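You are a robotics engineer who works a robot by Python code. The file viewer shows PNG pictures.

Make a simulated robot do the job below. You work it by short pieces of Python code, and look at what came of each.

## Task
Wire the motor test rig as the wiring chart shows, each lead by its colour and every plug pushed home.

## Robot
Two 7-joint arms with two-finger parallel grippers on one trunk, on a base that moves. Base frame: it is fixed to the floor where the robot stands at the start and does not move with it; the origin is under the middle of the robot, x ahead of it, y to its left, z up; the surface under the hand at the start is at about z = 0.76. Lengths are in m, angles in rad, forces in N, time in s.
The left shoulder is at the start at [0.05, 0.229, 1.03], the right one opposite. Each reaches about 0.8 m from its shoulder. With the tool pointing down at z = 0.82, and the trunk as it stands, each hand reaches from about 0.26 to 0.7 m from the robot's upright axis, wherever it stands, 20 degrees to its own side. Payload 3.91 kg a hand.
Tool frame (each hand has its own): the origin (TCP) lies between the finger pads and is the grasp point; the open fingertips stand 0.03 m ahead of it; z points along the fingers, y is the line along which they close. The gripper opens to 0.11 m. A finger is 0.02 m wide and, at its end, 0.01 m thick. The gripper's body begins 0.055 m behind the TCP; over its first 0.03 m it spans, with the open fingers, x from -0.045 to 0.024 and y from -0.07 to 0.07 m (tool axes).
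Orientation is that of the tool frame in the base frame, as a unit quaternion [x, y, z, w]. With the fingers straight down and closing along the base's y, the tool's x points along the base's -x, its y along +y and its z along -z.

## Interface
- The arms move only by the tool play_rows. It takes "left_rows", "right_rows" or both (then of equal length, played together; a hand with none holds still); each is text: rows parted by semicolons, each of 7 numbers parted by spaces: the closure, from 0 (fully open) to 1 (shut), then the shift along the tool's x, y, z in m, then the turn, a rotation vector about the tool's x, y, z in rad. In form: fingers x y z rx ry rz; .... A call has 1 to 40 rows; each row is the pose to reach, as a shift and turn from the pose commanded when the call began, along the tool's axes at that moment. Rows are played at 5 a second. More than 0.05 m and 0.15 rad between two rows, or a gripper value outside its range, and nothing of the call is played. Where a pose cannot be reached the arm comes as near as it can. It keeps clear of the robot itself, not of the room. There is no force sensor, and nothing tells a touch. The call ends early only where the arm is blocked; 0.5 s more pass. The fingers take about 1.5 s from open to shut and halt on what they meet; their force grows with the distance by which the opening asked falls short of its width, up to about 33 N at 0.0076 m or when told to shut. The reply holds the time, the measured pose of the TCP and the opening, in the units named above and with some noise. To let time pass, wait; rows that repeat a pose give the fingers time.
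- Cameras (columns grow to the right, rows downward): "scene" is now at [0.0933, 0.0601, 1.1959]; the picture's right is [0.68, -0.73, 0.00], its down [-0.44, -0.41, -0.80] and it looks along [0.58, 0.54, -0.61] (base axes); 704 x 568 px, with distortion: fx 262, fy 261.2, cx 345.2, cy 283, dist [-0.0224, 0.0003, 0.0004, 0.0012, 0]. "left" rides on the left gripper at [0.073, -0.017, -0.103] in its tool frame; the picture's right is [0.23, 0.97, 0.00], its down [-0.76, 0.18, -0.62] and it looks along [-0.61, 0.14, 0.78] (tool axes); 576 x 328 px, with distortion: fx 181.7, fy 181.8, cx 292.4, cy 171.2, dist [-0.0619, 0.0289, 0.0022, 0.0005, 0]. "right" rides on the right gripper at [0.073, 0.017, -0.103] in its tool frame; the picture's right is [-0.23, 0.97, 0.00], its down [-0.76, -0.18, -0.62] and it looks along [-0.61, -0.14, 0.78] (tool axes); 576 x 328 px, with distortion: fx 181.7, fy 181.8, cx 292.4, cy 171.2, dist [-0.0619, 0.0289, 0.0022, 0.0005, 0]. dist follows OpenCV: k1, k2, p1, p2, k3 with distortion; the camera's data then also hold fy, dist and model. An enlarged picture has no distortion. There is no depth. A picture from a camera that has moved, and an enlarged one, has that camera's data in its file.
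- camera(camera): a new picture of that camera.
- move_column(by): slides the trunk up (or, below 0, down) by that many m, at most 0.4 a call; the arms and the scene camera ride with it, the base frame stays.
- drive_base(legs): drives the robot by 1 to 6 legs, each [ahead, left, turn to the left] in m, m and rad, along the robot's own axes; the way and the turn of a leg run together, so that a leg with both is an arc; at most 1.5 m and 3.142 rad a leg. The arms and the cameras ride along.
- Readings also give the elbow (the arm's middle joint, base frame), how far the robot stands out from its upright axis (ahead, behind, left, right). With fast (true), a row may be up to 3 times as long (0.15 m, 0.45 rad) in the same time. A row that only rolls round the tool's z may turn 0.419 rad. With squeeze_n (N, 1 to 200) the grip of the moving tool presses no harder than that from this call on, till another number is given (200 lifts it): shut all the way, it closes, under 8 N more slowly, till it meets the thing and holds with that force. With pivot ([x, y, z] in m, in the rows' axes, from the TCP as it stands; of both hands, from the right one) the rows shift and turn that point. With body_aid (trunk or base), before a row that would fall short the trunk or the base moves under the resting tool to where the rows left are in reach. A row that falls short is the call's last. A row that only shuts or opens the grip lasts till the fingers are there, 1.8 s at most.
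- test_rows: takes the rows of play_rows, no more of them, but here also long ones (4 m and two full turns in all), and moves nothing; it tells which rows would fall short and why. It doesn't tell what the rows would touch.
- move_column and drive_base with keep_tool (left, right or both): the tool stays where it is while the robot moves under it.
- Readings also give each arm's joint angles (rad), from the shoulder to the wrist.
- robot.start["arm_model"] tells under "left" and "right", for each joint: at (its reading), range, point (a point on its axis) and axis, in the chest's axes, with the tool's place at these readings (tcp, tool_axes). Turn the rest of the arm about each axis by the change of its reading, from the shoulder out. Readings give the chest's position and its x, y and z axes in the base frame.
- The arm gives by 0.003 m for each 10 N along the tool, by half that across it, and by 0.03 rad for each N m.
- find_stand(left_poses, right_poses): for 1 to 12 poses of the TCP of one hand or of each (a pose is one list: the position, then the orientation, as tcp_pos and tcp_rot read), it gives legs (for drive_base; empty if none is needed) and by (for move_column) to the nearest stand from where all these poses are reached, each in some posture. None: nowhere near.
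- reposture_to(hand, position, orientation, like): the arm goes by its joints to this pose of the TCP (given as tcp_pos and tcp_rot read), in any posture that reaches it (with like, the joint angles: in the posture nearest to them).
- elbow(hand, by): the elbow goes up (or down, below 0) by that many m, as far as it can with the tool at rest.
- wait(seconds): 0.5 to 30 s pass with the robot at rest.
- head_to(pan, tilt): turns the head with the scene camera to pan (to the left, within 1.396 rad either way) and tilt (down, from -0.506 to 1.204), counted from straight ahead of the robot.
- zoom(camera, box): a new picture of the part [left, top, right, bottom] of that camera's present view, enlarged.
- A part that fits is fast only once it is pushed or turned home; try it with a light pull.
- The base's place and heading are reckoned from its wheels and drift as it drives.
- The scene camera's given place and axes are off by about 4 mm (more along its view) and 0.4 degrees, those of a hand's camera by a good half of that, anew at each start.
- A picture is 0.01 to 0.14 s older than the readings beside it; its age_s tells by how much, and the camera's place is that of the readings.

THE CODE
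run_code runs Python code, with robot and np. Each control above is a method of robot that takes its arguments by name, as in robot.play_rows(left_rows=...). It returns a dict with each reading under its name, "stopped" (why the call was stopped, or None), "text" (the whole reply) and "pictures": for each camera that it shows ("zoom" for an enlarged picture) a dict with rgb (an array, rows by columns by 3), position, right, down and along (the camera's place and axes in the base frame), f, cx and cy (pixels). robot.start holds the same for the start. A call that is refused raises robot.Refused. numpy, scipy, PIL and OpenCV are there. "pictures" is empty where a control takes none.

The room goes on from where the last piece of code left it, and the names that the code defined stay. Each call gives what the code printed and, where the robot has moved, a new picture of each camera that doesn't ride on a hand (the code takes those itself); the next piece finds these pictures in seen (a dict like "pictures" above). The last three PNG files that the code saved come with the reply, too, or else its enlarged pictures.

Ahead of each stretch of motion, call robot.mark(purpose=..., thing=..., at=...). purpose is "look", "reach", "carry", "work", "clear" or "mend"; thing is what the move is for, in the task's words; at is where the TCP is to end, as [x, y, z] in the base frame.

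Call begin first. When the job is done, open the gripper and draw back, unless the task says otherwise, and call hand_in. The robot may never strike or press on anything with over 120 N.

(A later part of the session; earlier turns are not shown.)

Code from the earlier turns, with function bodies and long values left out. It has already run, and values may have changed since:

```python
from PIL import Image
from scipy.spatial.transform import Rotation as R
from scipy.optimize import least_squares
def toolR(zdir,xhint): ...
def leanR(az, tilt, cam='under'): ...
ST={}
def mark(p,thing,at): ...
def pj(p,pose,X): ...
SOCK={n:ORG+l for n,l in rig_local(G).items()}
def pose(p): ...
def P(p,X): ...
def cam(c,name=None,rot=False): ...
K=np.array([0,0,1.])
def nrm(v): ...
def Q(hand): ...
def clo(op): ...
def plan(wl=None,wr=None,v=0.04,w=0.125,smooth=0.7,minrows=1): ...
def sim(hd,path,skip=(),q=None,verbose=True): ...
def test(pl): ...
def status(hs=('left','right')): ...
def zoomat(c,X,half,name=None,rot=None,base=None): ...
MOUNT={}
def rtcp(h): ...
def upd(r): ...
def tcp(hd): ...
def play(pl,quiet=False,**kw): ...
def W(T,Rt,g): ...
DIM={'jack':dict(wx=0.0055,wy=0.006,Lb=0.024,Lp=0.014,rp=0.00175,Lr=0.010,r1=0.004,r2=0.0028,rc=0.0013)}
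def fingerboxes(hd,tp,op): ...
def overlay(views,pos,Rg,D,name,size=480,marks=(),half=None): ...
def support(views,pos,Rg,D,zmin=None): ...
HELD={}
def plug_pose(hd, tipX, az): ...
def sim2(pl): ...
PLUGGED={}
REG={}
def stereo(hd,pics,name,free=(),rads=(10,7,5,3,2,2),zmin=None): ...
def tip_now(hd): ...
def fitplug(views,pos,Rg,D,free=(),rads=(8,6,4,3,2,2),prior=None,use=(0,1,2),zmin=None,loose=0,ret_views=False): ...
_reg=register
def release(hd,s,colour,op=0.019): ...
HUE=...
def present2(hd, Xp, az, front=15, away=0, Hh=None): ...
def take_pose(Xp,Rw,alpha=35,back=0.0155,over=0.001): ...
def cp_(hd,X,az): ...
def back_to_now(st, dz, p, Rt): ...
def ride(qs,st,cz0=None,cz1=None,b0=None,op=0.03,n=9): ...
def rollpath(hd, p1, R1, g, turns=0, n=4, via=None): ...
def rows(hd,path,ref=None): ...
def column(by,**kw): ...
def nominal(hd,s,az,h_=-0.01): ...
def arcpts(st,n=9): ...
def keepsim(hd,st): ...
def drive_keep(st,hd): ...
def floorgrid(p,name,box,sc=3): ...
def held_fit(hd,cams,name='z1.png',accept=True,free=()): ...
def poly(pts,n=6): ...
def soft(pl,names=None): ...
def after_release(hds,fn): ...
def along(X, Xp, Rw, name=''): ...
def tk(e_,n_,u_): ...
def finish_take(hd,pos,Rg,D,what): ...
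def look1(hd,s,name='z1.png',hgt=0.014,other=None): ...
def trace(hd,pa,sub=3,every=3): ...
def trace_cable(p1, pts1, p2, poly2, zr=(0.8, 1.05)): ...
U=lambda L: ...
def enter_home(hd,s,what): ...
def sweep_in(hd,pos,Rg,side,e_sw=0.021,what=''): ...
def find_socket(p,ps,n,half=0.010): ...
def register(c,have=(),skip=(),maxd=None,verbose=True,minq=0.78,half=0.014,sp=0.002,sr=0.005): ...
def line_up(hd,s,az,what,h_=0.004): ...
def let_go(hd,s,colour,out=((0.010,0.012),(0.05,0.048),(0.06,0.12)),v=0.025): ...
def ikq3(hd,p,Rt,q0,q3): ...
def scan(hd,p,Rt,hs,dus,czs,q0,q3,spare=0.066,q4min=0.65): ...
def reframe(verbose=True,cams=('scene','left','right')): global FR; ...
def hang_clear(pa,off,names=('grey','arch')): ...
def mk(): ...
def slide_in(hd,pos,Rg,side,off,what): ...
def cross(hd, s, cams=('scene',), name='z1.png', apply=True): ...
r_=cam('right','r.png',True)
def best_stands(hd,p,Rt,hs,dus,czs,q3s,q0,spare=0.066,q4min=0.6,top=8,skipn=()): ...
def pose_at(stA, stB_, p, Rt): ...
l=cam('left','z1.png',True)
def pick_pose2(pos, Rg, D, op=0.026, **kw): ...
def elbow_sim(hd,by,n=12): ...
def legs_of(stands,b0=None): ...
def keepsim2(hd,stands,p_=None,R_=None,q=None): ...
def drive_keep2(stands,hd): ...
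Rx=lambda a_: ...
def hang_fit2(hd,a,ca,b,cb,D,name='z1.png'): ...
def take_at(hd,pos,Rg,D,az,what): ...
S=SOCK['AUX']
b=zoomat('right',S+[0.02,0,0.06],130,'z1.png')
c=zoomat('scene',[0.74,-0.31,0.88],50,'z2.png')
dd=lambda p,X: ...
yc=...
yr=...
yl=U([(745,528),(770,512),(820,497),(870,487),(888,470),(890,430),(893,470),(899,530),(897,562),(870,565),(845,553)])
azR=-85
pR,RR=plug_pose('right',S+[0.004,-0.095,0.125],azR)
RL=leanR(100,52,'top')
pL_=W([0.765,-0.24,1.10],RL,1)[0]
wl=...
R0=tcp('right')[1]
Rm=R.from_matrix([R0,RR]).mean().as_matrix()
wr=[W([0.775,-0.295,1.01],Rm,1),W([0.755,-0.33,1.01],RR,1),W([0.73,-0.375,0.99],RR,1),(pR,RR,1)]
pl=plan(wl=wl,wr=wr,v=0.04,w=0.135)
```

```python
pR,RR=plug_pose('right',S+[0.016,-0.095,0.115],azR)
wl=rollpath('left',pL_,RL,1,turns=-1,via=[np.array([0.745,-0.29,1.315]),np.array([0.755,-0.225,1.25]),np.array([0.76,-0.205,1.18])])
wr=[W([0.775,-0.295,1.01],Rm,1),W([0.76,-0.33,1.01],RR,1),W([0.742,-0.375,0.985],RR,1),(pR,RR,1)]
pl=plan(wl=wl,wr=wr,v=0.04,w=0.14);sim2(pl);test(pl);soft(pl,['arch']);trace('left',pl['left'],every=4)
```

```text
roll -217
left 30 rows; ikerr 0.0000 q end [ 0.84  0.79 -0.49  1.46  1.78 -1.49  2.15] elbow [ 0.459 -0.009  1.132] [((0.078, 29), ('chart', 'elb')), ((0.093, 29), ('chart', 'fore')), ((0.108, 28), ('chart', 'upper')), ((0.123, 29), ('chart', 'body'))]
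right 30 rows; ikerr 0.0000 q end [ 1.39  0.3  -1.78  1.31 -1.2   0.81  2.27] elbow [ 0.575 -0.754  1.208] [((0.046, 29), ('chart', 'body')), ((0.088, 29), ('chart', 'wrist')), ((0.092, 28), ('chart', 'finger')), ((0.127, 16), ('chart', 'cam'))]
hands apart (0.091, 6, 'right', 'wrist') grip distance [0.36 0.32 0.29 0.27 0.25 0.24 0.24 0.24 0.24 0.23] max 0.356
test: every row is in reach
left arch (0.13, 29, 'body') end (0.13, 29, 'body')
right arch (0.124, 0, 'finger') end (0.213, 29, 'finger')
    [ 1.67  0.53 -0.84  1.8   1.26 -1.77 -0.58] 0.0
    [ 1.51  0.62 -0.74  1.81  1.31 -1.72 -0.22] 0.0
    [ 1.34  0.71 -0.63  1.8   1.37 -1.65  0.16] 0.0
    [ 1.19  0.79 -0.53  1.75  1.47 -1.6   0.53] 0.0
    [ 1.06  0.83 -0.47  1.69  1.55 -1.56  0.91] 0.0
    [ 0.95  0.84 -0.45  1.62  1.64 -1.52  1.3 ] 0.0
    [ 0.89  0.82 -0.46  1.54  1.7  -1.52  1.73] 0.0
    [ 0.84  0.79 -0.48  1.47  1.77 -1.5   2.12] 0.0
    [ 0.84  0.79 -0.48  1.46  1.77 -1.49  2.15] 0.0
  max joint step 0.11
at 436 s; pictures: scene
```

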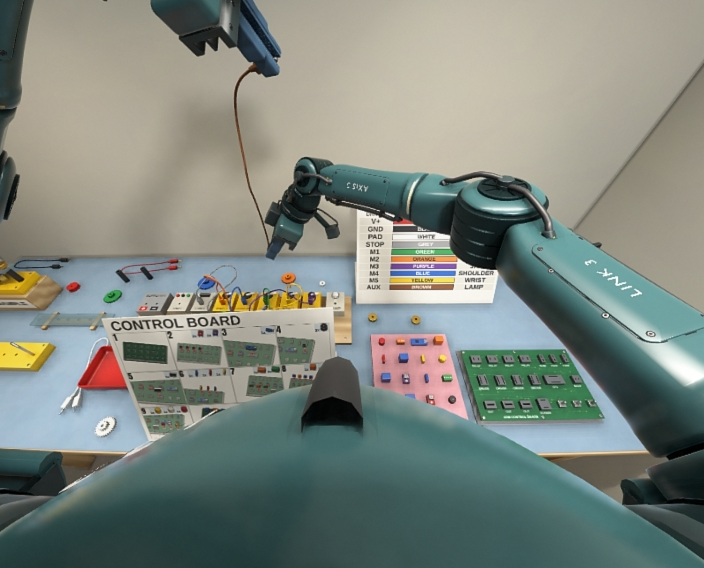

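```python
mark('carry','brown lead to AUX',pR);play(pl);status()
oR=held_fit('right',['scene','left'],accept=False)
b=cam('right','z2.png',True);c=zoomat('scene',[0.75,-0.32,0.98],80,'z3.png')
```

```text
left end err mm [ 1.2 -0.3  0. ] cam [ 0.1 -1.2  0.4] deg [ 0.22 -0.07  0.19]
right end err mm [-0.7  0.4  0.3] cam [-1.1  0.2  0.4] deg [-0.23  0.11  0.16]
left tips [ 0.765 -0.24   1.1  ] open 0.0109 q [ 0.83  0.77 -0.45  1.46  1.74 -1.52  2.16] elbow [ 0.46  -0.013  1.127] [(0.073, 'chart', 'elb'), (0.088, 'chart', 'fore')]
right tips [ 0.7269 -0.3918  0.9376] open 0.0111 q [ 1.39  0.3  -1.78  1.31 -1.2   0.81  2.27] elbow [ 0.573 -0.755  1.208] [(0.045, 'chart', 'body'), (0.088, 'chart', 'wrist')]
t 442.0 chest [ 0.2296 -0.4523  1.268 ]
right reg shift mm [-0.7 -1.9 -1.3] deg [-0.11  0.13 -0.19] AUX(0.93,0.0px) LAMP(0.99,0.0px)
scene reg shift mm [ 0.1  0.4 -0.5] deg [ 0.07  0.06 -0.08] S+(0.93,0.0px) S-(0.93,0.0px) PAD(0.98,0.0px) LAMP(0.99,0.0px)
left reg shift mm [-0.7  0.6 -0.4] deg [ 0.13  0.1  -0.05] LAMP(0.99,0.0px)
right in tool [ 8.58  0.28 38.24] was [ 8.09  0.06 39.48] alpha 35.9 axis [-0.003 -0.021 -1.   ] support [0.77, 0.72]
at 442 s; pictures: scene, z1.png, z2.png, z3.png
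```

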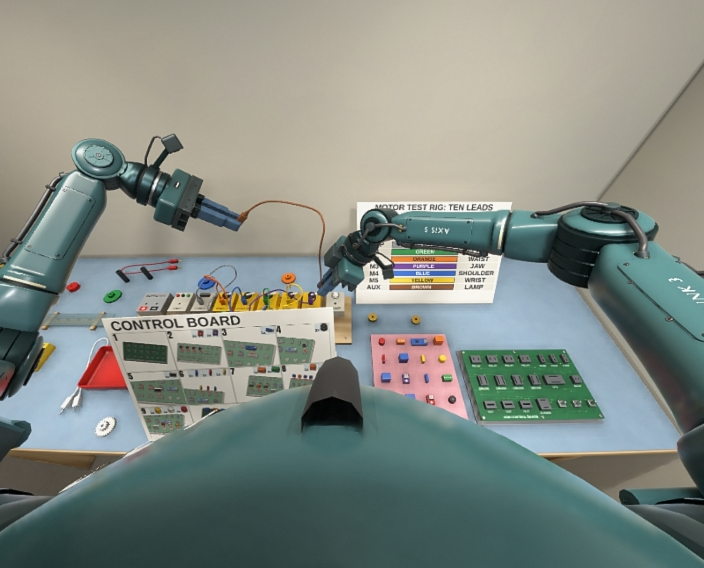

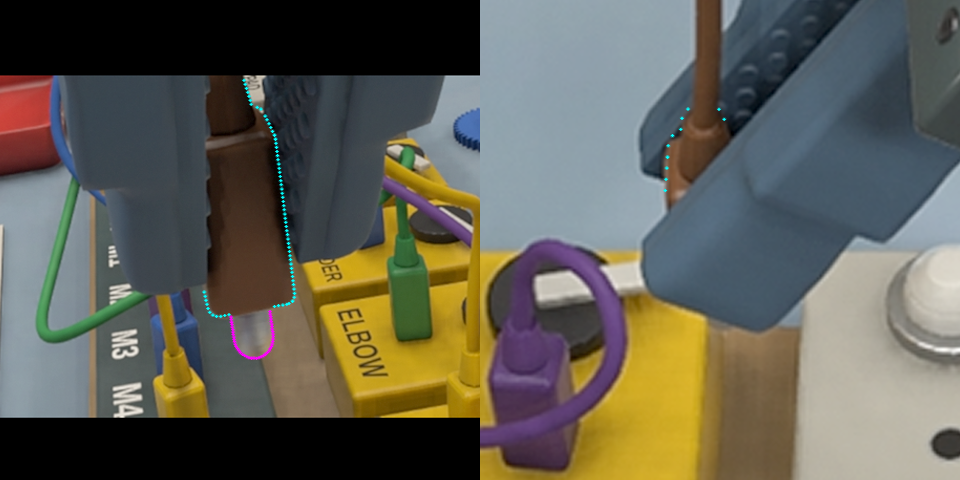

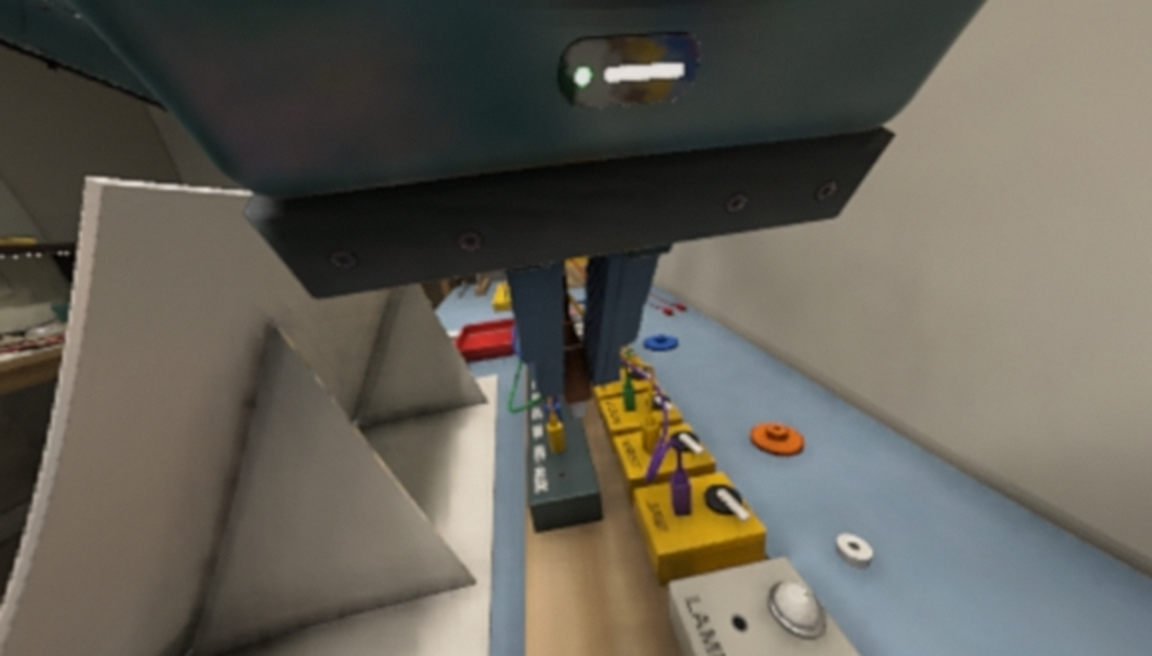

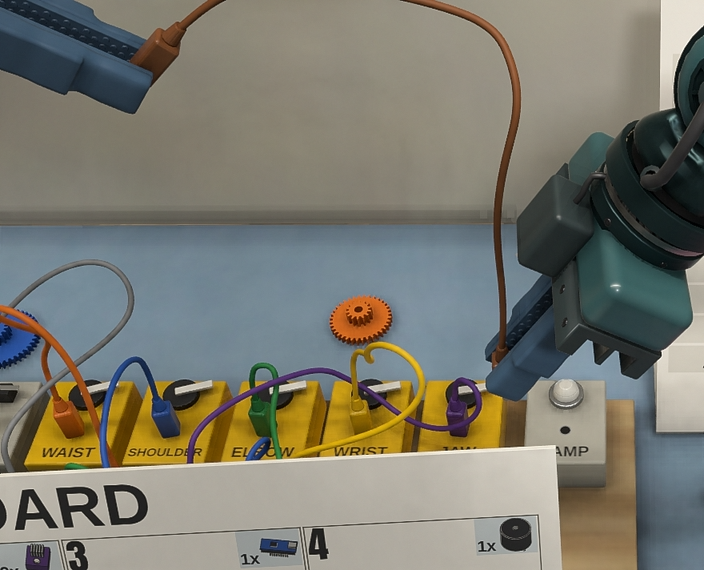

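```python
cp,cR=tcp('right');X=cp+cR@(HELD['right']['pos']-0.008*HELD['right']['R'][:,2])
pr_=zoomat('right',X,48);register('right',have=[pr_]);pl_=zoomat('left',X,48);register('left',have=[pl_])
oR2=stereo('right',[pr_,pl_],'z1.png');cam('left','z2.png',True)
```

```text
right reg shift mm [-0.7 -1.9 -1.3] deg [-0.11  0.13 -0.19] AUX(0.93,0.0px) LAMP(0.99,0.0px)
left reg shift mm [-0.7  0.6 -0.4] deg [ 0.13  0.1  -0.05] LAMP(0.99,0.0px)
right in tool [ 8.35  0.2  38.84] was [ 8.09  0.06 39.48] alpha 36.0 axis [-0.004 -0.022 -1.   ] support [0.76, 0.18]
at 442 s; pictures: z1.png, z2.png
```

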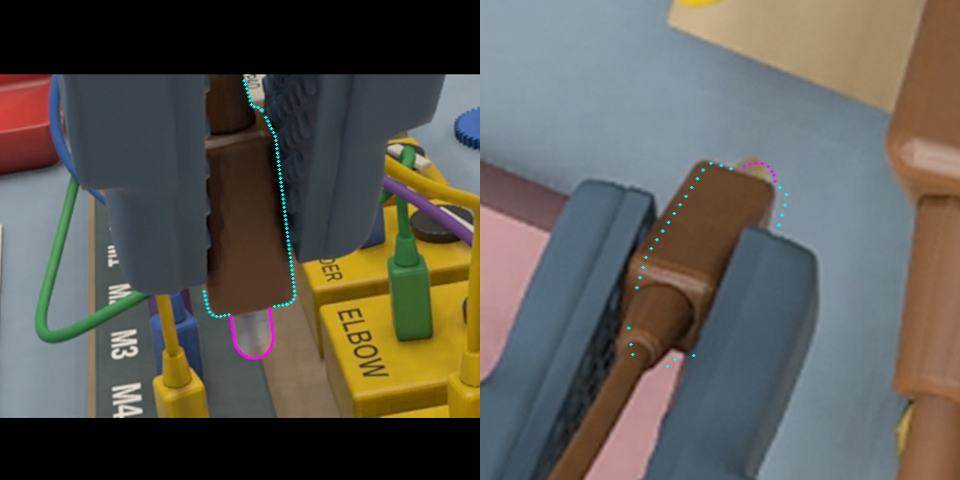

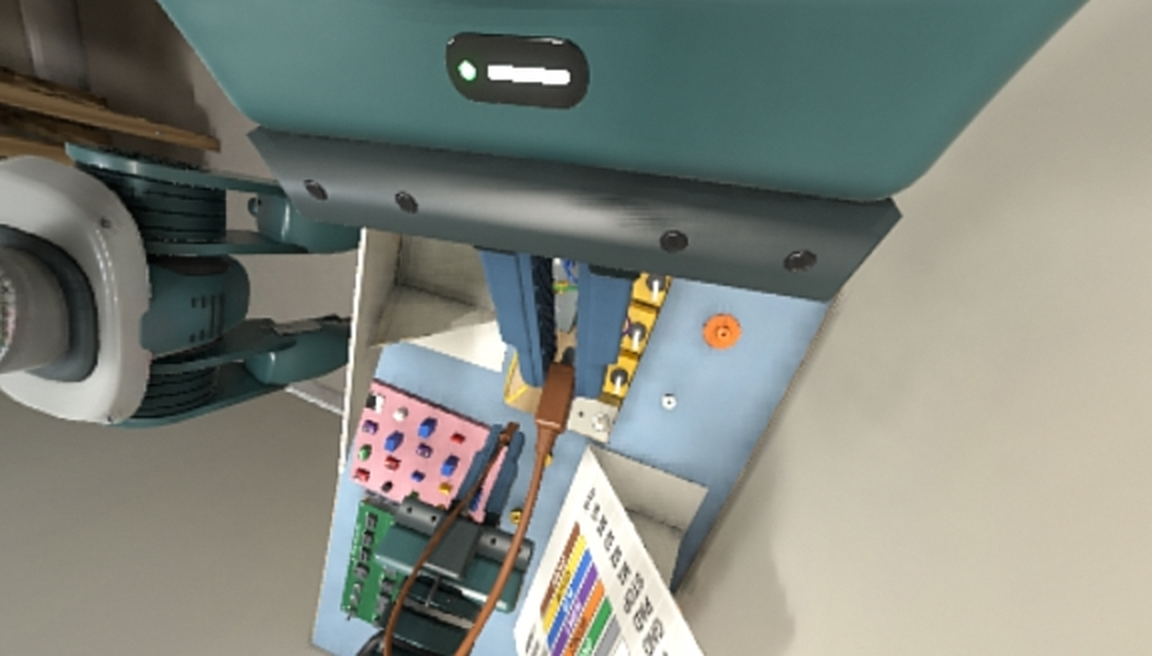

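```python
vd=nrm(oR2[1]-MOUNT['right'][0]);HELD['right'].update(pos=oR2[1]+vd*0.0003,R=oR2[2]);OTHER='left'
wr=[cp_('right',S+[0.008,-0.092,0.06],azR),cp_('right',S+[0.002,-0.08,0.02],azR),cp_('right',S+[0,-0.04,0.012],azR),cp_('right',S+[0,0,0.010],azR)]
wl=[W([0.77,-0.25,1.08],RL,1),W([0.778,-0.255,1.07],RL,1),W([0.788,-0.24,1.07],RL,1),W([0.795,-0.225,1.07],RL,1)]
pl=plan(wl=wl,wr=wr,v=0.02,smooth=0.4);sim2(pl);sim('right',pl['right']+[cp_('right',S-K*0.01,azR)]);soft({'left':pl['left']},['arch']);test(pl)
```

```text
left 11 rows; ikerr 0.0000 q end [ 0.87  0.71 -0.48  1.26  1.71 -1.53  2.01] elbow [ 0.476 -0.029  1.126] [((0.055, 5), ('chart', 'elb')), ((0.07, 5), ('chart', 'fore')), ((0.092, 6), ('chart', 'upper')), ((0.112, 4), ('chart', 'body'))]
right 11 rows; ikerr 0.0000 q end [ 1.14 -0.06 -1.78  0.84 -1.21  0.72  2.12] elbow [ 0.557 -0.643  1.136] [((0.028, 10), ('driver', 'finger')), ((0.042, 2), ('chart', 'body')), ((0.042, 9), ('devices', 'finger')), ((0.046, 10), ('chart', 'fore'))]
hands apart (0.142, 10, 'right', 'body') grip distance [0.23 0.24 0.24 0.25 0.26 0.27 0.27 0.27 0.26 0.26 0.26] max 0.267
right 12 rows; ikerr 0.0000 q end [ 1.09 -0.1  -1.77  0.75 -1.2   0.72  2.04] elbow [ 0.549 -0.631  1.123] [((0.009, 11), ('driver', 'finger')), ((0.032, 11), ('devices', 'finger')), ((0.042, 2), ('chart', 'body')), ((0.042, 11), ('chart', 'fore'))]
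left arch (0.1, 8, 'body') end (0.1, 10, 'body')
test: every row is in reach
at 442 s; pictures: scene
```

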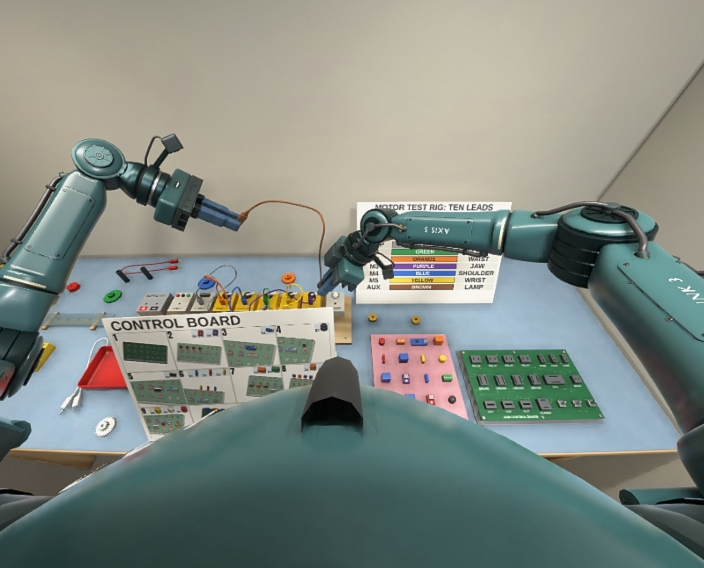

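```python
mark('carry','brown lead to AUX',wr[-1][0]);play(pl);status()
e=look1('right','AUX',hgt=0.02)
b=cam('right','z2.png',True);c=zoomat('scene',[0.75,-0.28,0.96],80,'z3.png')
```

```text
left end err mm [ 0.5  0.4 -0.5] cam [ 1.5  0.4 -1. ] deg [ 0.1  -0.16 -0.06]
right end err mm [-1.5  1.3  0.9] cam [-1.3  0.7  0.7] deg [-0.09 -0.05  0.09]
left tips [ 0.795 -0.225  1.07 ] open 0.0109 q [ 0.87  0.7  -0.48  1.25  1.7  -1.53  2.01] elbow [ 0.474 -0.028  1.127] [(0.058, 'chart', 'elb'), (0.073, 'chart', 'fore')]
right tips [ 0.7125 -0.2941  0.8343] open 0.0111 q [ 1.14 -0.06 -1.79  0.85 -1.22  0.71  2.12] elbow [ 0.559 -0.647  1.136] [(0.028, 'driver', 'finger'), (0.043, 'devices', 'finger')]
t 444.5 chest [ 0.2296 -0.4523  1.268 ]
right no sockets
left no sockets
right AUX tip-socket mm [ 14.34 -97.6  113.98] axis [-0.004 -0.022 -1.   ] by []
at 445 s; pictures: scene, z1.png, z2.png, z3.png
```

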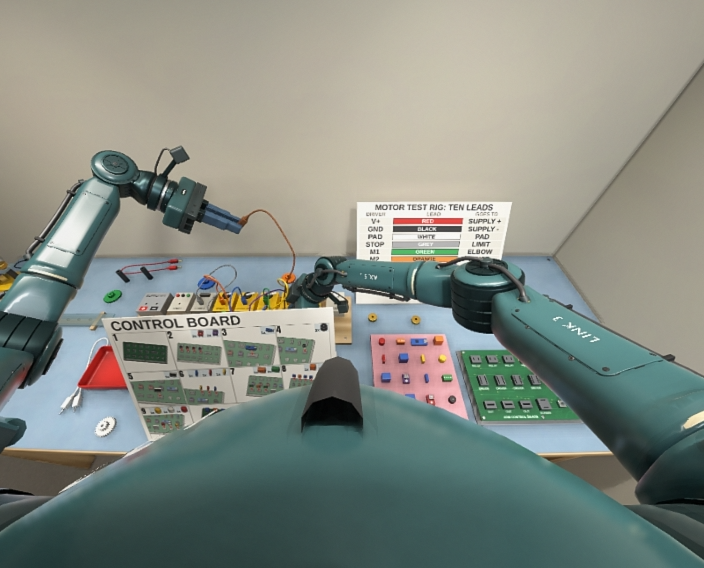

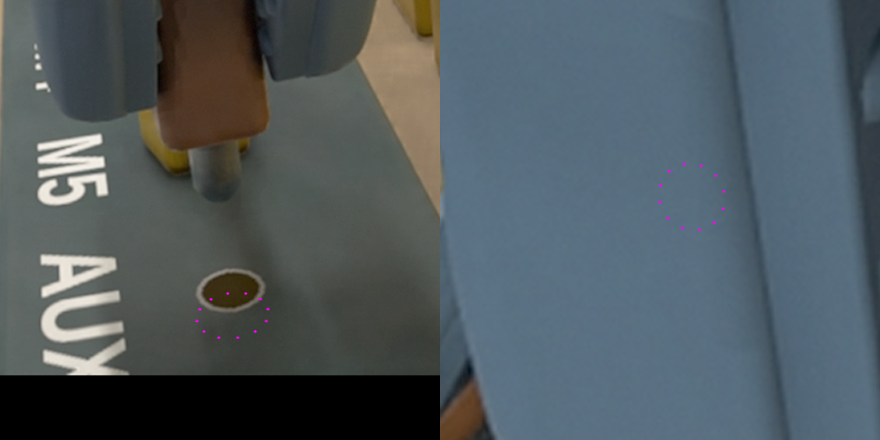

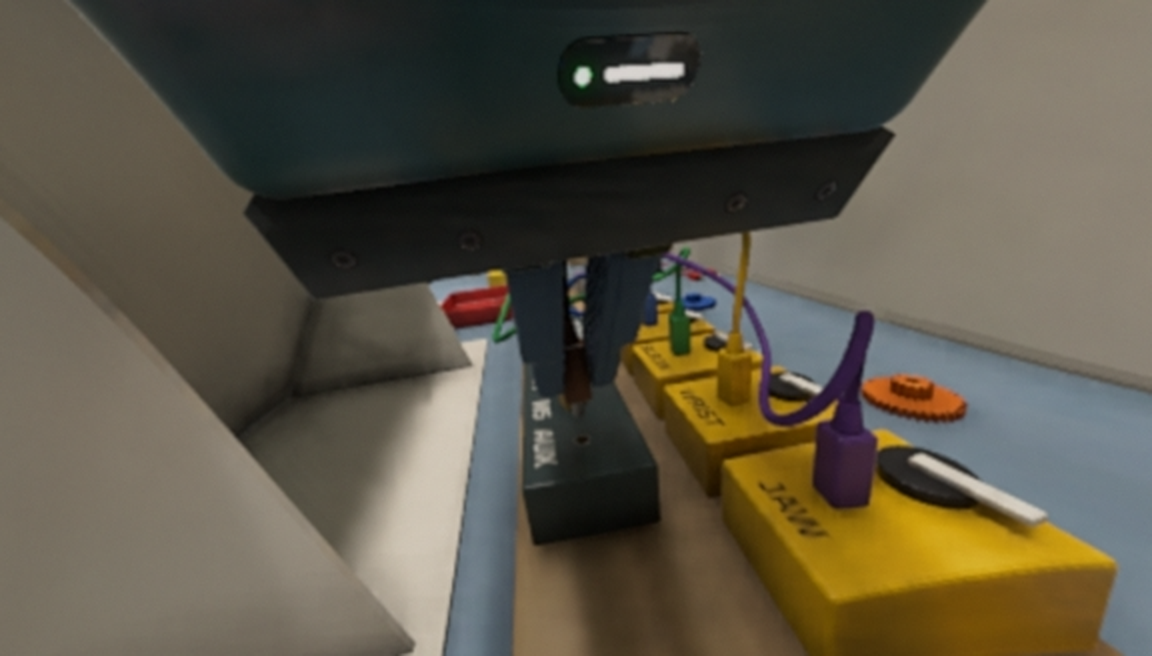

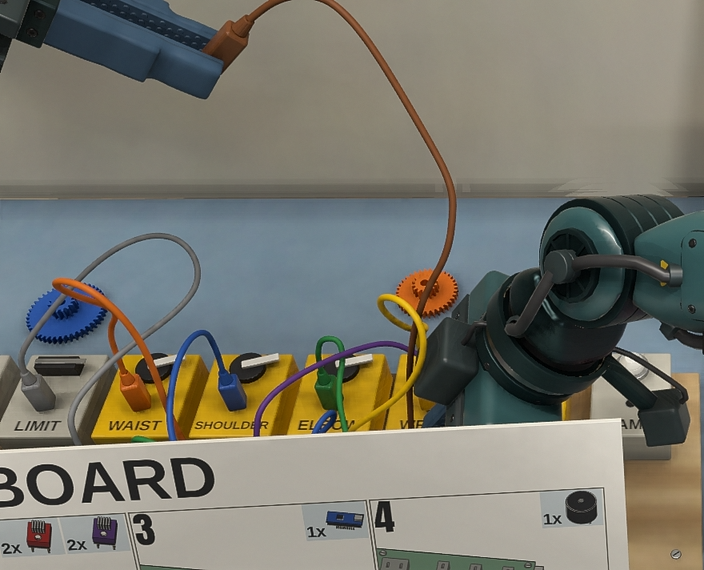

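```python
KIND={'grey':'jack','white':'jack'}
YAW={}
def plug_mark(c,n,base,ps0):
    Dn=DIM[KIND.get(PLUGGED[n],'dc')];X=SOCK[n];p=zoomat(c,X+K*0.014,58 if c=='scene' else 48,base=base);bx=allboxes_now();best=None;vd=nrm(X-ps0[0])
    for az in ([YAW[n]] if n in YAW else (0,22,45,67)):
        R0=toolR(-K,[np.cos(np.radians(az)),np.sin(np.radians(az)),0])
        o=fitplug([(p,ps0,bx)],X,R0,Dn,rads=(12,8,5,3,2,2),use=(0,2),zmin=X[2]-0.004,prior=lambda q,G_:np.r_[(q-X)@vd/0.0002,G_[:2,2]/0.01]);s=support(o[3],*o[:3],zmin=o[0][2]-0.0002)
        if best is None or s>best[0]: best=(s,o)
    s,o=best
    return p,pj(p,ps0,o[0]),s,o
def allboxes_now(): return fingerboxes('left',tcp('left'),ST['left_opening'])+fingerboxes('right',tcp('right'),ST['right_opening'])
base=cam('right');ps1,obs=register('right')
ims=[]
for n in('JAW','WRIST','ELBOW'):
    p,uv,s_,o=plug_mark('right',n,base,ps1);print(n,s_,((o[0]-SOCK[n])*1000).round(2),np.degrees(np.arctan2(o[1][1,0],o[1][0,0])));overlay(o[3],*o[:3],'t.png',size=400);ims.append(np.array(Image.open('t.png')))
Image.fromarray(np.concatenate(ims,1)).save('z1.png')
```

```text
right reg shift mm [-0.2 -1.3 -1.8] deg [-0.13  0.01  0.01] AUX(0.88,0.0px)
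JAW 0.5884076001549405 [-0.25  0.64  0.29] 72.81525427205942
WRIST 0.7275624377930493 [-0.54  0.23 -0.09] 87.096426223524
ELBOW 0.8267389525675828 [-0.82  0.38 -0.02] 80.66945611742192
at 445 s; pictures: t.png, z1.png
```

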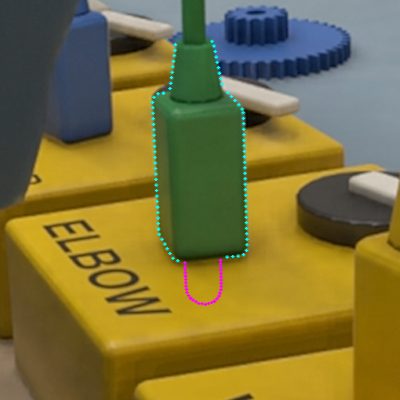

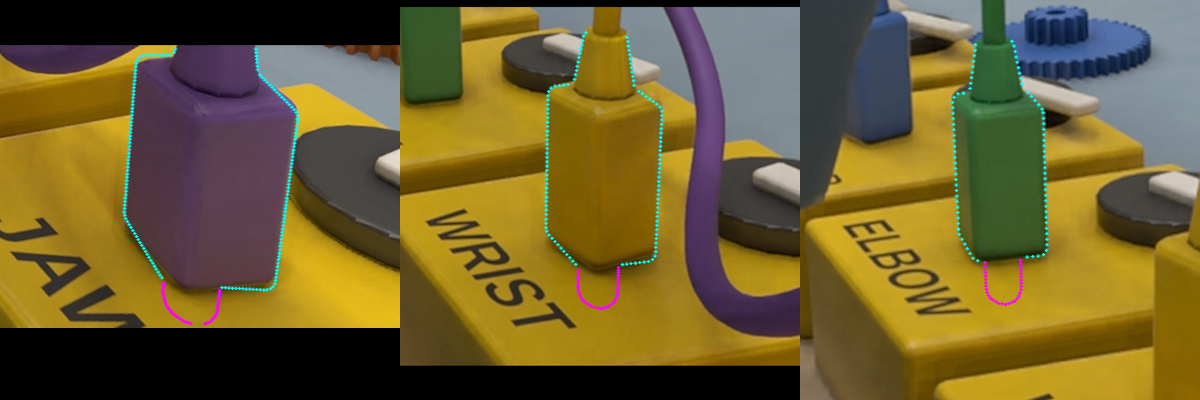

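```python
MARKS={}
def register(c,have=(),skip=(),maxd=None,verbose=True,minq=0.78,half=0.014,sp=0.002,sr=0.005):
    ps,obs=_reg(c,have,skip,maxd or (0.55 if c!='scene' else None),verbose and not MARKS.get(c),minq,half,sp,sr)
    if not MARKS.get(c): return ps,obs
    base=cam(c);ps0=pose(base);sg=[0.4]*len(obs);obs=list(obs);pics=list(have)+[o_[0] for o_ in obs]
    for n in MARKS[c]:
        p,uv,s_,o=plug_mark(c,n,base,ps)
        if s_>0.5: obs.append((p,n,uv,s_));sg.append(max(0.5,p['f']*0.0002/np.linalg.norm(SOCK[n]-ps0[0])));pics.append(p);YAW[n]=np.degrees(np.arctan2(o[1][1,0],o[1][0,0]))
    if not obs: return ps,obs
    def mk(x): return ps0[0]+x[:3],R.from_rotvec(x[3:]).as_matrix()@ps0[1]
    def f(x):
        r=np.ravel([(pj(p,mk(x),SOCK[n])-uv)/s_ for (p,n,uv,q),s_ in zip(obs,sg)]);r=np.sign(r)*3*np.sqrt(np.log1p((r/3)**2))
        return np.r_[r,x[:3]/sp,x[3:]/sr]
    x0=np.r_[ps[0]-ps0[0],R.from_matrix(ps[1]@ps0[1].T).as_rotvec()];s=least_squares(f,x0,x_scale=0.001);ps=mk(s.x)
    if verbose: print(c,'reg shift mm',(s.x[:3]*1000).round(1),'deg',np.degrees(s.x[3:]).round(2),' '.join('%s(%.2f,%.1fpx)'%(n,q,np.linalg.norm(pj(p,ps,SOCK[n])-uv)) for p,n,uv,q in obs))
    for p in pics: p['pose']=ps
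    base['pose']=ps;REG[c]=base
    return ps,obs
MARKS['right']=['JAW','WRIST','ELBOW'];OTHER=None
register('right');t_,ax=tip_now('right');print(((t_-S)*1000).round(2),ax.round(3))
e=look1('right','AUX',hgt=0.02)
```

```text
right reg shift mm [-0.9 -2.1 -1.3] deg [-0.12  0.08 -0.32] AUX(0.89,0.0px) JAW(0.59,0.4px) WRIST(0.73,0.8px) ELBOW(0.83,0.6px)
[ 0.24  1.12 10.98] [ 0.006  0.002 -1.   ]
right no sockets
right AUX tip-socket mm [ 1.18  2.51 10.19] axis [ 0.006  0.002 -1.   ] by ['WRIST', 'ELBOW']
at 445 s; pictures: z1.png
```

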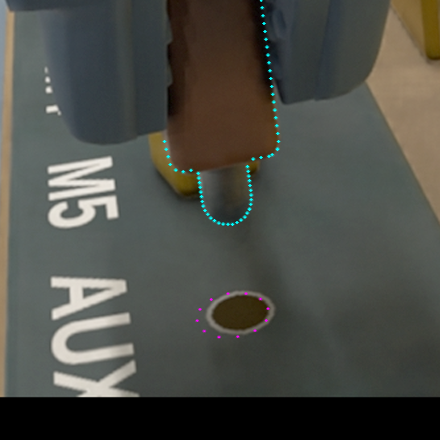

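```python
LASTX={}
def register(c,have=(),skip=(),maxd=None,verbose=True,minq=0.78,half=0.014,sp=0.002,sr=0.005):
    if not MARKS.get(c): return _reg(c,have,skip,maxd or (0.55 if c!='scene' else None),verbose,minq,half,sp,sr)
    base=cam(c);ps0=pose(base);have=list(have)
    def mk(x): return ps0[0]+x[:3],R.from_rotvec(x[3:]).as_matrix()@ps0[1]
    ps,obs=_reg(c,have,skip,maxd or (0.55 if c!='scene' else None),False,minq,half,sp,sr);xm=np.zeros(6)
    if not obs and c in LASTX: xm=LASTX[c];ps=mk(xm);sp,sr=0.001,0.002
    sg=[0.4]*len(obs);n0=len(obs);obs=list(obs);pics=have+[o_[0] for o_ in obs]
    for n in MARKS[c]:
        p,uv,s_,o=plug_mark(c,n,base,ps)
        if s_>0.45: obs.append((p,n,uv,s_));sg.append(max(0.5,p['f']*0.0002/np.linalg.norm(SOCK[n]-ps0[0])));pics.append(p);YAW[n]=np.degrees(np.arctan2(o[1][1,0],o[1][0,0]))
    if not obs: return ps,obs
    def f(x):
        r=np.ravel([(pj(p,mk(x),SOCK[n])-uv)/s_ for (p,n,uv,q),s_ in zip(obs,sg)]);r=np.sign(r)*3*np.sqrt(np.log1p((r/3)**2))
        return np.r_[r,(x-xm)[:3]/sp,(x-xm)[3:]/sr]
    x0=np.r_[ps[0]-ps0[0],R.from_matrix(ps[1]@ps0[1].T).as_rotvec()];s=least_squares(f,x0,x_scale=0.001);ps=mk(s.x)
    if n0: LASTX[c]=s.x
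    if verbose: print(c,'reg shift mm',(s.x[:3]*1000).round(1),'deg',np.degrees(s.x[3:]).round(2),' '.join('%s(%.2f,%.1fpx)'%(n,q,np.linalg.norm(pj(p,ps,SOCK[n])-uv)) for p,n,uv,q in obs))
    for p in pics: p['pose']=ps
    base['pose']=ps;REG[c]=base
    return ps,obs
e=line_up('right','AUX',azR,'brown lead');cam('left','z2.png',True)
```

```text
right end err mm [-3.6 -0.4 -0.7] cam [-3.2 -0.4  0.5] deg [ 0.21 -0.06  0.17]
right no sockets
right AUX tip-socket mm [-1.47  0.15  3.82] axis [-0.002  0.002 -1.   ] by ['JAW', 'WRIST', 'ELBOW']
with the socket itself [-1.09  0.47  3.62]
at 445 s; pictures: scene, z1.png, z2.png
```

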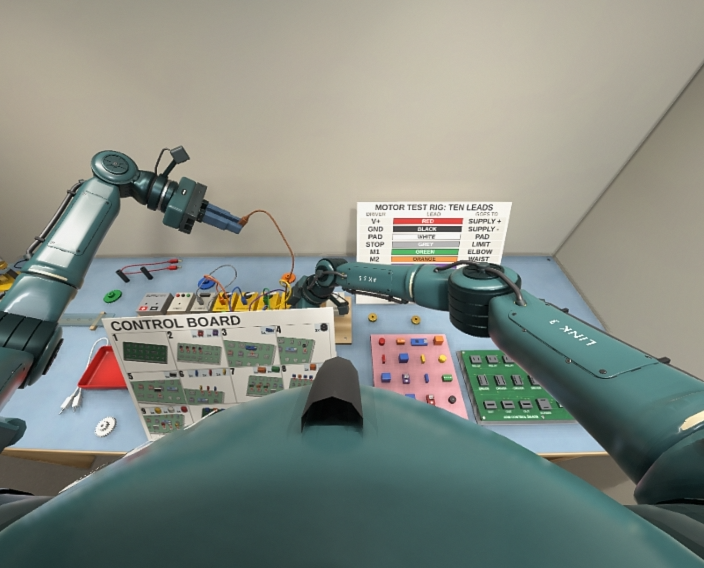

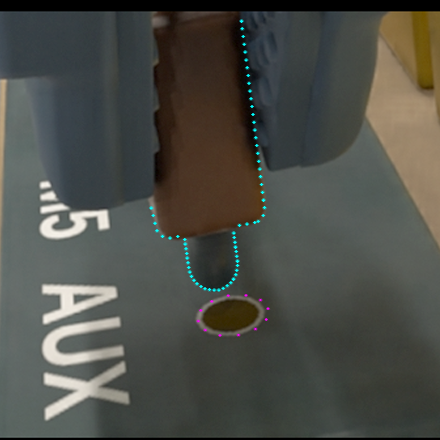

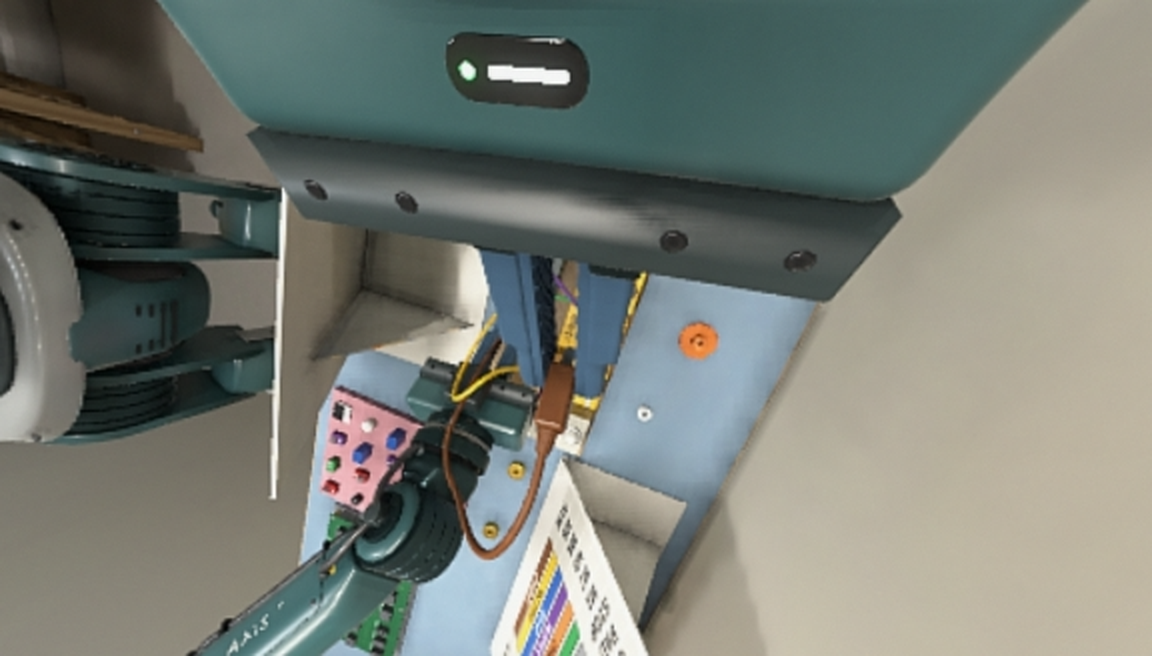

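```python
print(enter_home('right','AUX','brown lead'));status(['right'])
```

```text
right end err mm [-3.  -0.3  3.4] cam [-2.1 -1.3  3.4] deg [0.22 0.12 0.13]
right no sockets
right AUX tip-socket mm [ 0.18 -0.48 -2.83] axis [-0.006  0.007 -1.   ] by ['JAW', 'WRIST', 'ELBOW']
right give mm [-2.4 -1.   6.8]
right no sockets
right AUX tip-socket mm [ 0.61  0.2  -9.92] axis [-0.006  0.013 -1.   ] by ['JAW', 'WRIST', 'ELBOW']
right give mm [-2.5 -0.8 -1.7]
right no sockets
right AUX tip-socket mm [ 0.24 -0.25 -9.64] axis [-0.005  0.006 -1.   ] by ['JAW', 'WRIST', 'ELBOW']
pressed depth 9.92, after the pull 9.64, pin 9.9
-0.00025619569354949114
right tips [ 0.7135 -0.2956  0.8154] open 0.0111 q [ 1.09 -0.09 -1.76  0.75 -1.19  0.73  2.03] elbow [ 0.552 -0.633  1.122] [(0.007, 'driver', 'finger'), (0.034, 'devices', 'finger')]
t 448.5 chest [ 0.2288 -0.4517  1.2678]
at 449 s; pictures: scene, z2.png, z3.png
```

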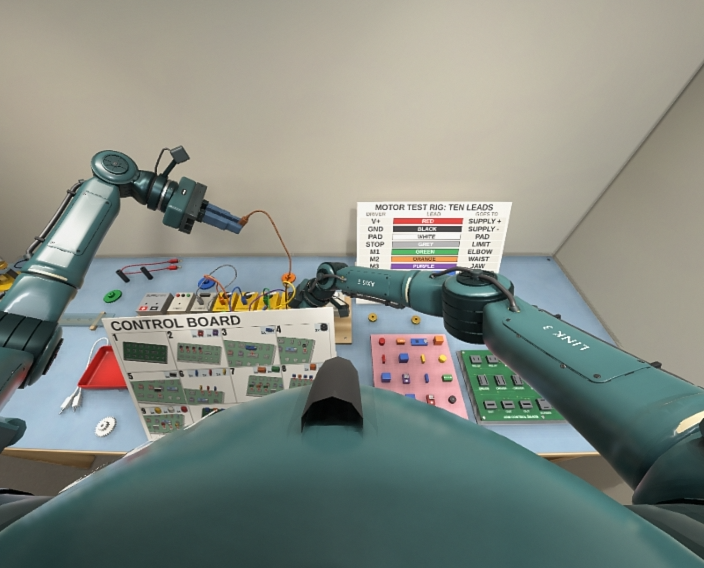

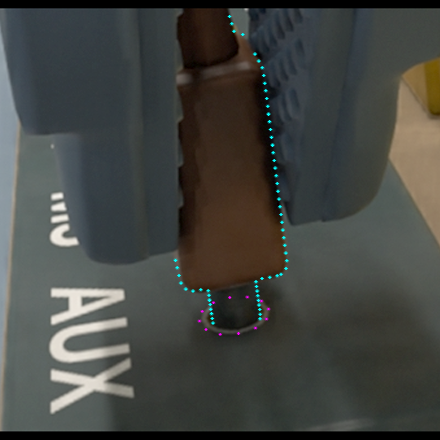

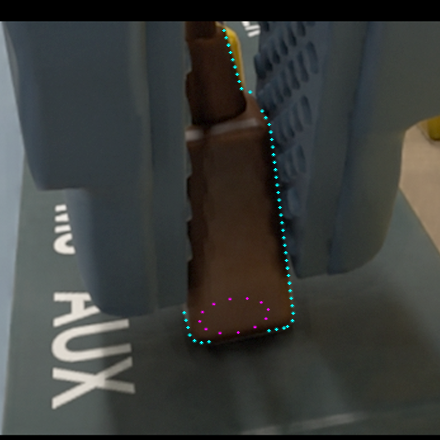

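```python
Xp=np.array([0.778,-0.326,1.055])
(pF,RF),Rw=present2('left',Xp,100,front=20,away=-19);TI,RI,eI=take_pose(Xp,Rw)
(pM,RM),_=present2('left',np.array([0.785,-0.27,1.062]),100,front=18,away=-30)
def mk():
    p0,R0=tcp('right');pl0,Rl0=tcp('left')
    return plan(wl=[(pl0+[0.0,-0.005,0.0],Rl0,1),((pl0+pM)/2+[0.0,0,0.0],R.from_matrix([Rl0,RM]).mean().as_matrix(),1),(pM,RM,1),(pF,RF,1)],
        wr=[(p0-0.025*R0[:,2]+K*0.015,R0,clo(0.02)),W([0.735,-0.375,0.93],leanR(-82,35),clo(0.024)),W([0.765,-0.41,1.02],leanR(-82,42),clo(0.026)),W(TI+0.07*eI+K*0.005,RI,clo(0.026))],v=0.033,w=0.1)
pl=after_release(['right'],mk);sim2(pl);test(pl);soft(pl,['arch'])
q=elbow_sim('left',0.10);print(q.round(2));sim('left',pl['left'],q=q);
```

```text
left 14 rows; ikerr 0.0000 q end [ 0.53  0.5  -0.29  1.4   1.88 -1.22  1.55] elbow [ 0.434 -0.079  1.04 ] [((-0.01, 13), ('chart', 'fore')), ((0.003, 13), ('chart', 'elb')), ((0.085, 12), ('chart', 'upper')), ((0.089, 12), ('chart', 'body'))]
right 14 rows; ikerr 0.0000 q end [ 1.32  0.4  -1.45  1.25 -1.03  0.82  1.73] elbow [ 0.563 -0.784  1.199] [((0.017, 0), ('driver', 'finger')), ((0.031, 0), ('devices', 'finger')), ((0.047, 0), ('chart', 'fore')), ((0.049, 2), ('chart', 'body'))]
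hands apart (0.059, 13, 'left', 'finger') grip distance [0.27 0.26 0.24 0.22 0.21 0.19 0.18 0.16 0.15 0.14 0.12 0.1  0.09 0.09] max 0.272
test: every row is in reach
left arch (0.048, 13, 'body') end (0.048, 13, 'body')
right arch (0.122, 0, 'finger') end (0.248, 13, 'finger')
[ 1.33  0.94 -1.39  1.25  2.31 -1.16  1.83]
left 14 rows; ikerr 0.0000 q end [ 0.91  0.86 -1.12  1.4   2.64 -0.85  1.2 ] elbow [0.455 0.    1.142] [((0.043, 13), ('chart', 'fore')), ((0.045, 13), ('chart', 'elb')), ((0.089, 12), ('chart', 'body')), ((0.097, 13), ('chart', 'wrist'))]
at 449 s; pictures: scene
```

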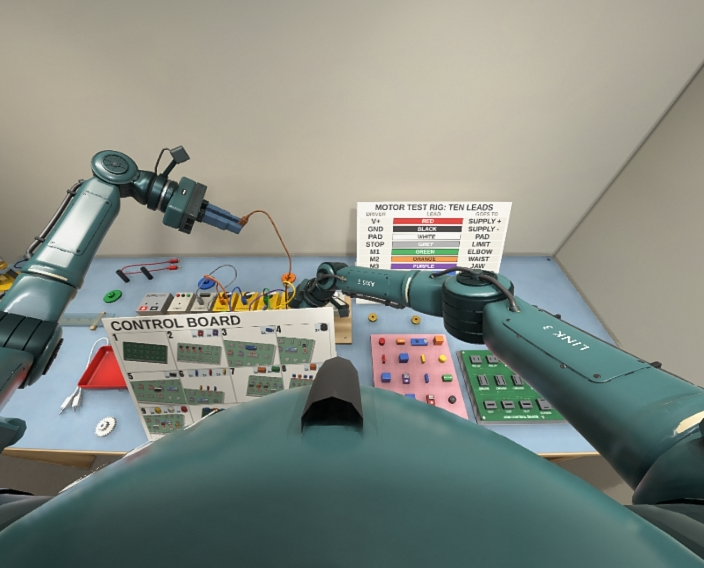

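```python
Xp=np.array([0.778,-0.33,1.057])
(pF,RF),Rw=present2('left',Xp,100,front=20,away=-25);TI,RI,eI=take_pose(Xp,Rw)
(pM,RM),_=present2('left',np.array([0.785,-0.27,1.064]),100,front=18,away=-34)
pl=after_release(['right'],mk)
q=elbow_sim('left',0.11);print(q.round(2));sim('left',pl['left'],q=q);sim('right',pl['right']);soft(pl,['arch'])
mark('carry','brown lead, left elbow up clear of the chart',tcp('left')[0]);upd(robot.elbow(hand='left',by=0.11));print(Q('left').round(2),(rtcp('left')[0]-tcp('left')[0]).round(4))
sim2(pl);test(pl)
```

```text
[ 1.4   0.95 -1.49  1.25  2.37 -1.14  1.8 ]
left 14 rows; ikerr 0.0000 q end [ 1.03  0.91 -1.27  1.48  2.6  -0.74  1.29] elbow [0.459 0.01  1.168] [((0.067, 13), ('chart', 'fore')), ((0.068, 13), ('chart', 'elb')), ((0.088, 13), ('chart', 'body')), ((0.102, 13), ('chart', 'wrist'))]
right 14 rows; ikerr 0.0000 q end [ 1.25  0.39 -1.37  1.17 -0.94  0.87  1.57] elbow [ 0.558 -0.781  1.178] [((0.017, 0), ('driver', 'finger')), ((0.031, 0), ('devices', 'finger')), ((0.047, 0), ('chart', 'fore')), ((0.049, 2), ('chart', 'body'))]
left arch (0.066, 13, 'body') end (0.066, 13, 'body')
right arch (0.122, 0, 'finger') end (0.25, 13, 'finger')
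[ 1.38  0.94 -1.48  1.25  2.36 -1.13  1.8 ] [ 0.0005 -0.0001  0.0005]
left 14 rows; ikerr 0.0000 q end [ 1.02  0.91 -1.25  1.47  2.6  -0.74  1.29] elbow [0.459 0.008 1.168] [((0.067, 13), ('chart', 'fore')), ((0.068, 13), ('chart', 'elb')), ((0.088, 13), ('chart', 'body')), ((0.102, 13), ('chart', 'wrist'))]
right 14 rows; ikerr 0.0000 q end [ 1.24  0.39 -1.37  1.17 -0.95  0.87  1.57] elbow [ 0.558 -0.781  1.179] [((0.017, 0), ('driver', 'finger')), ((0.031, 0), ('devices', 'finger')), ((0.047, 0), ('chart', 'fore')), ((0.049, 2), ('chart', 'body'))]
hands apart (0.059, 13, 'left', 'finger') grip distance [0.27 0.25 0.23 0.22 0.2  0.19 0.17 0.16 0.15 0.13 0.12 0.1  0.09 0.09] max 0.272
test: every row is in reach
at 450 s; pictures: scene
```

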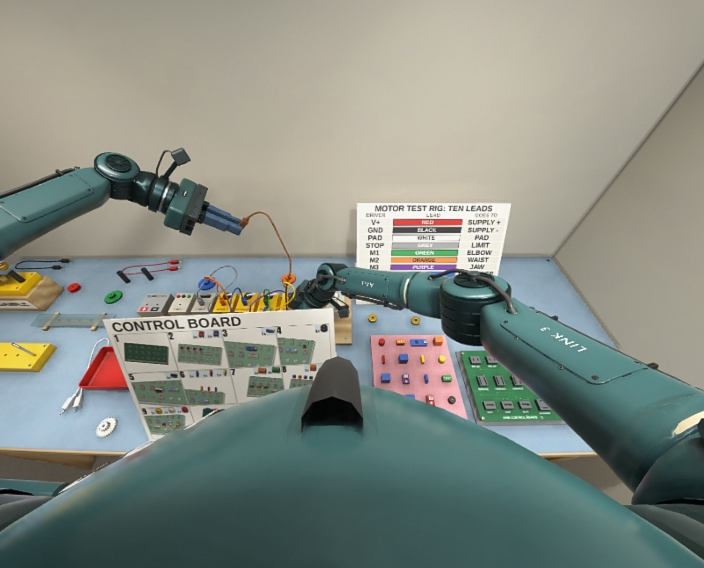

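```python
Xp=np.array([0.778,-0.315,1.057])
(pF,RF),Rw=present2('left',Xp,100,front=20,away=-25);TI,RI,eI=take_pose(Xp,Rw)
(pM,RM),_=present2('left',np.array([0.785,-0.26,1.064]),100,front=18,away=-34)
def mk():
    p0,R0=tcp('right');pl0,Rl0=tcp('left')
    return plan(wl=[(pl0+[0.0,-0.002,0.0],Rl0,1),((pl0+pM)/2+[0.0,0,0.0],R.from_matrix([Rl0,RM]).mean().as_matrix(),1),(pM,RM,1),(pF,RF,1)],
        wr=[(p0-0.025*R0[:,2]+K*0.015,R0,clo(0.02)),W([0.733,-0.385,0.925],leanR(-82,35),clo(0.024)),W([0.76,-0.42,1.02],leanR(-82,44),clo(0.026)),W(TI+0.085*eI+K*0.015,RI,clo(0.026))],v=0.033,w=0.1)
pl=after_release(['right'],mk);sim2(pl)
mark('clear','brown lead plug in AUX',[0.733,-0.40,0.95]);release('right','AUX','brown');HELD.pop('right')
mark('reach','brown lead, plug in the left hand',pl['right'][-1][0]);play(pl);status()
c=zoomat('scene',Xp-K*0.03,80,'z1.png');zr_=zoomat('right',Xp+np.array([-0.01,-0.01,-0.01]),110,'z2.png');zl_=zoomat('left',Xp+np.array([-0.01,-0.02,0.0]),110,'z3.png')
print(HUE)
```

```text
left 14 rows; ikerr 0.0000 q end [ 1.02  0.93 -1.25  1.46  2.62 -0.78  1.26] elbow [0.454 0.013 1.17 ] [((0.067, 13), ('chart', 'fore')), ((0.071, 13), ('chart', 'elb')), ((0.089, 13), ('chart', 'body')), ((0.103, 13), ('chart', 'wrist'))]
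right 14 rows; ikerr 0.0000 q end [ 1.25  0.37 -1.37  1.14 -0.94  0.88  1.57] elbow [ 0.56  -0.776  1.182] [((0.017, 0), ('driver', 'finger')), ((0.031, 0), ('devices', 'finger')), ((0.047, 0), ('chart', 'fore')), ((0.049, 2), ('chart', 'body'))]
hands apart (0.072, 13, 'left', 'finger') grip distance [0.27 0.26 0.24 0.23 0.22 0.2  0.19 0.18 0.17 0.15 0.13 0.12 0.1  0.1 ] max 0.272
left end err mm [ 0.7 -1.  -0.8] cam [ 0.4 -1.1 -0.6] deg [-0.17  0.08  0.08]
right end err mm [-3.  -0.7  0.7] cam [-2.2  1.   0.6] deg [ 0.06 -0.04  0.39]
left tips [ 0.7789 -0.3169  1.0563] open 0.0108 q [ 0.94  0.9  -1.12  1.46  2.51 -0.81  1.33] elbow [0.451 0.009 1.157] [(0.059, 'chart', 'fore'), (0.06, 'chart', 'elb')]
right tips [ 0.799  -0.3957  1.0537] open 0.026 q [ 1.25  0.38 -1.37  1.16 -0.94  0.88  1.57] elbow [ 0.564 -0.777  1.181] [(0.131, 'wchart', 'cam'), (0.132, 'chart', 'body')]
t 454.5 chest [ 0.2288 -0.4511  1.269 ]
{'green': (50, 80, 90), 'orange': (5, 17, 130), 'purple': (125, 150, 70), 'blue': (105, 122, 150), 'yellow': (18, 32, 130), 'brown': (4, 16, 90), 'red': (-8, 4, 130)}
at 454 s; pictures: scene, z1.png, z2.png, z3.png
```

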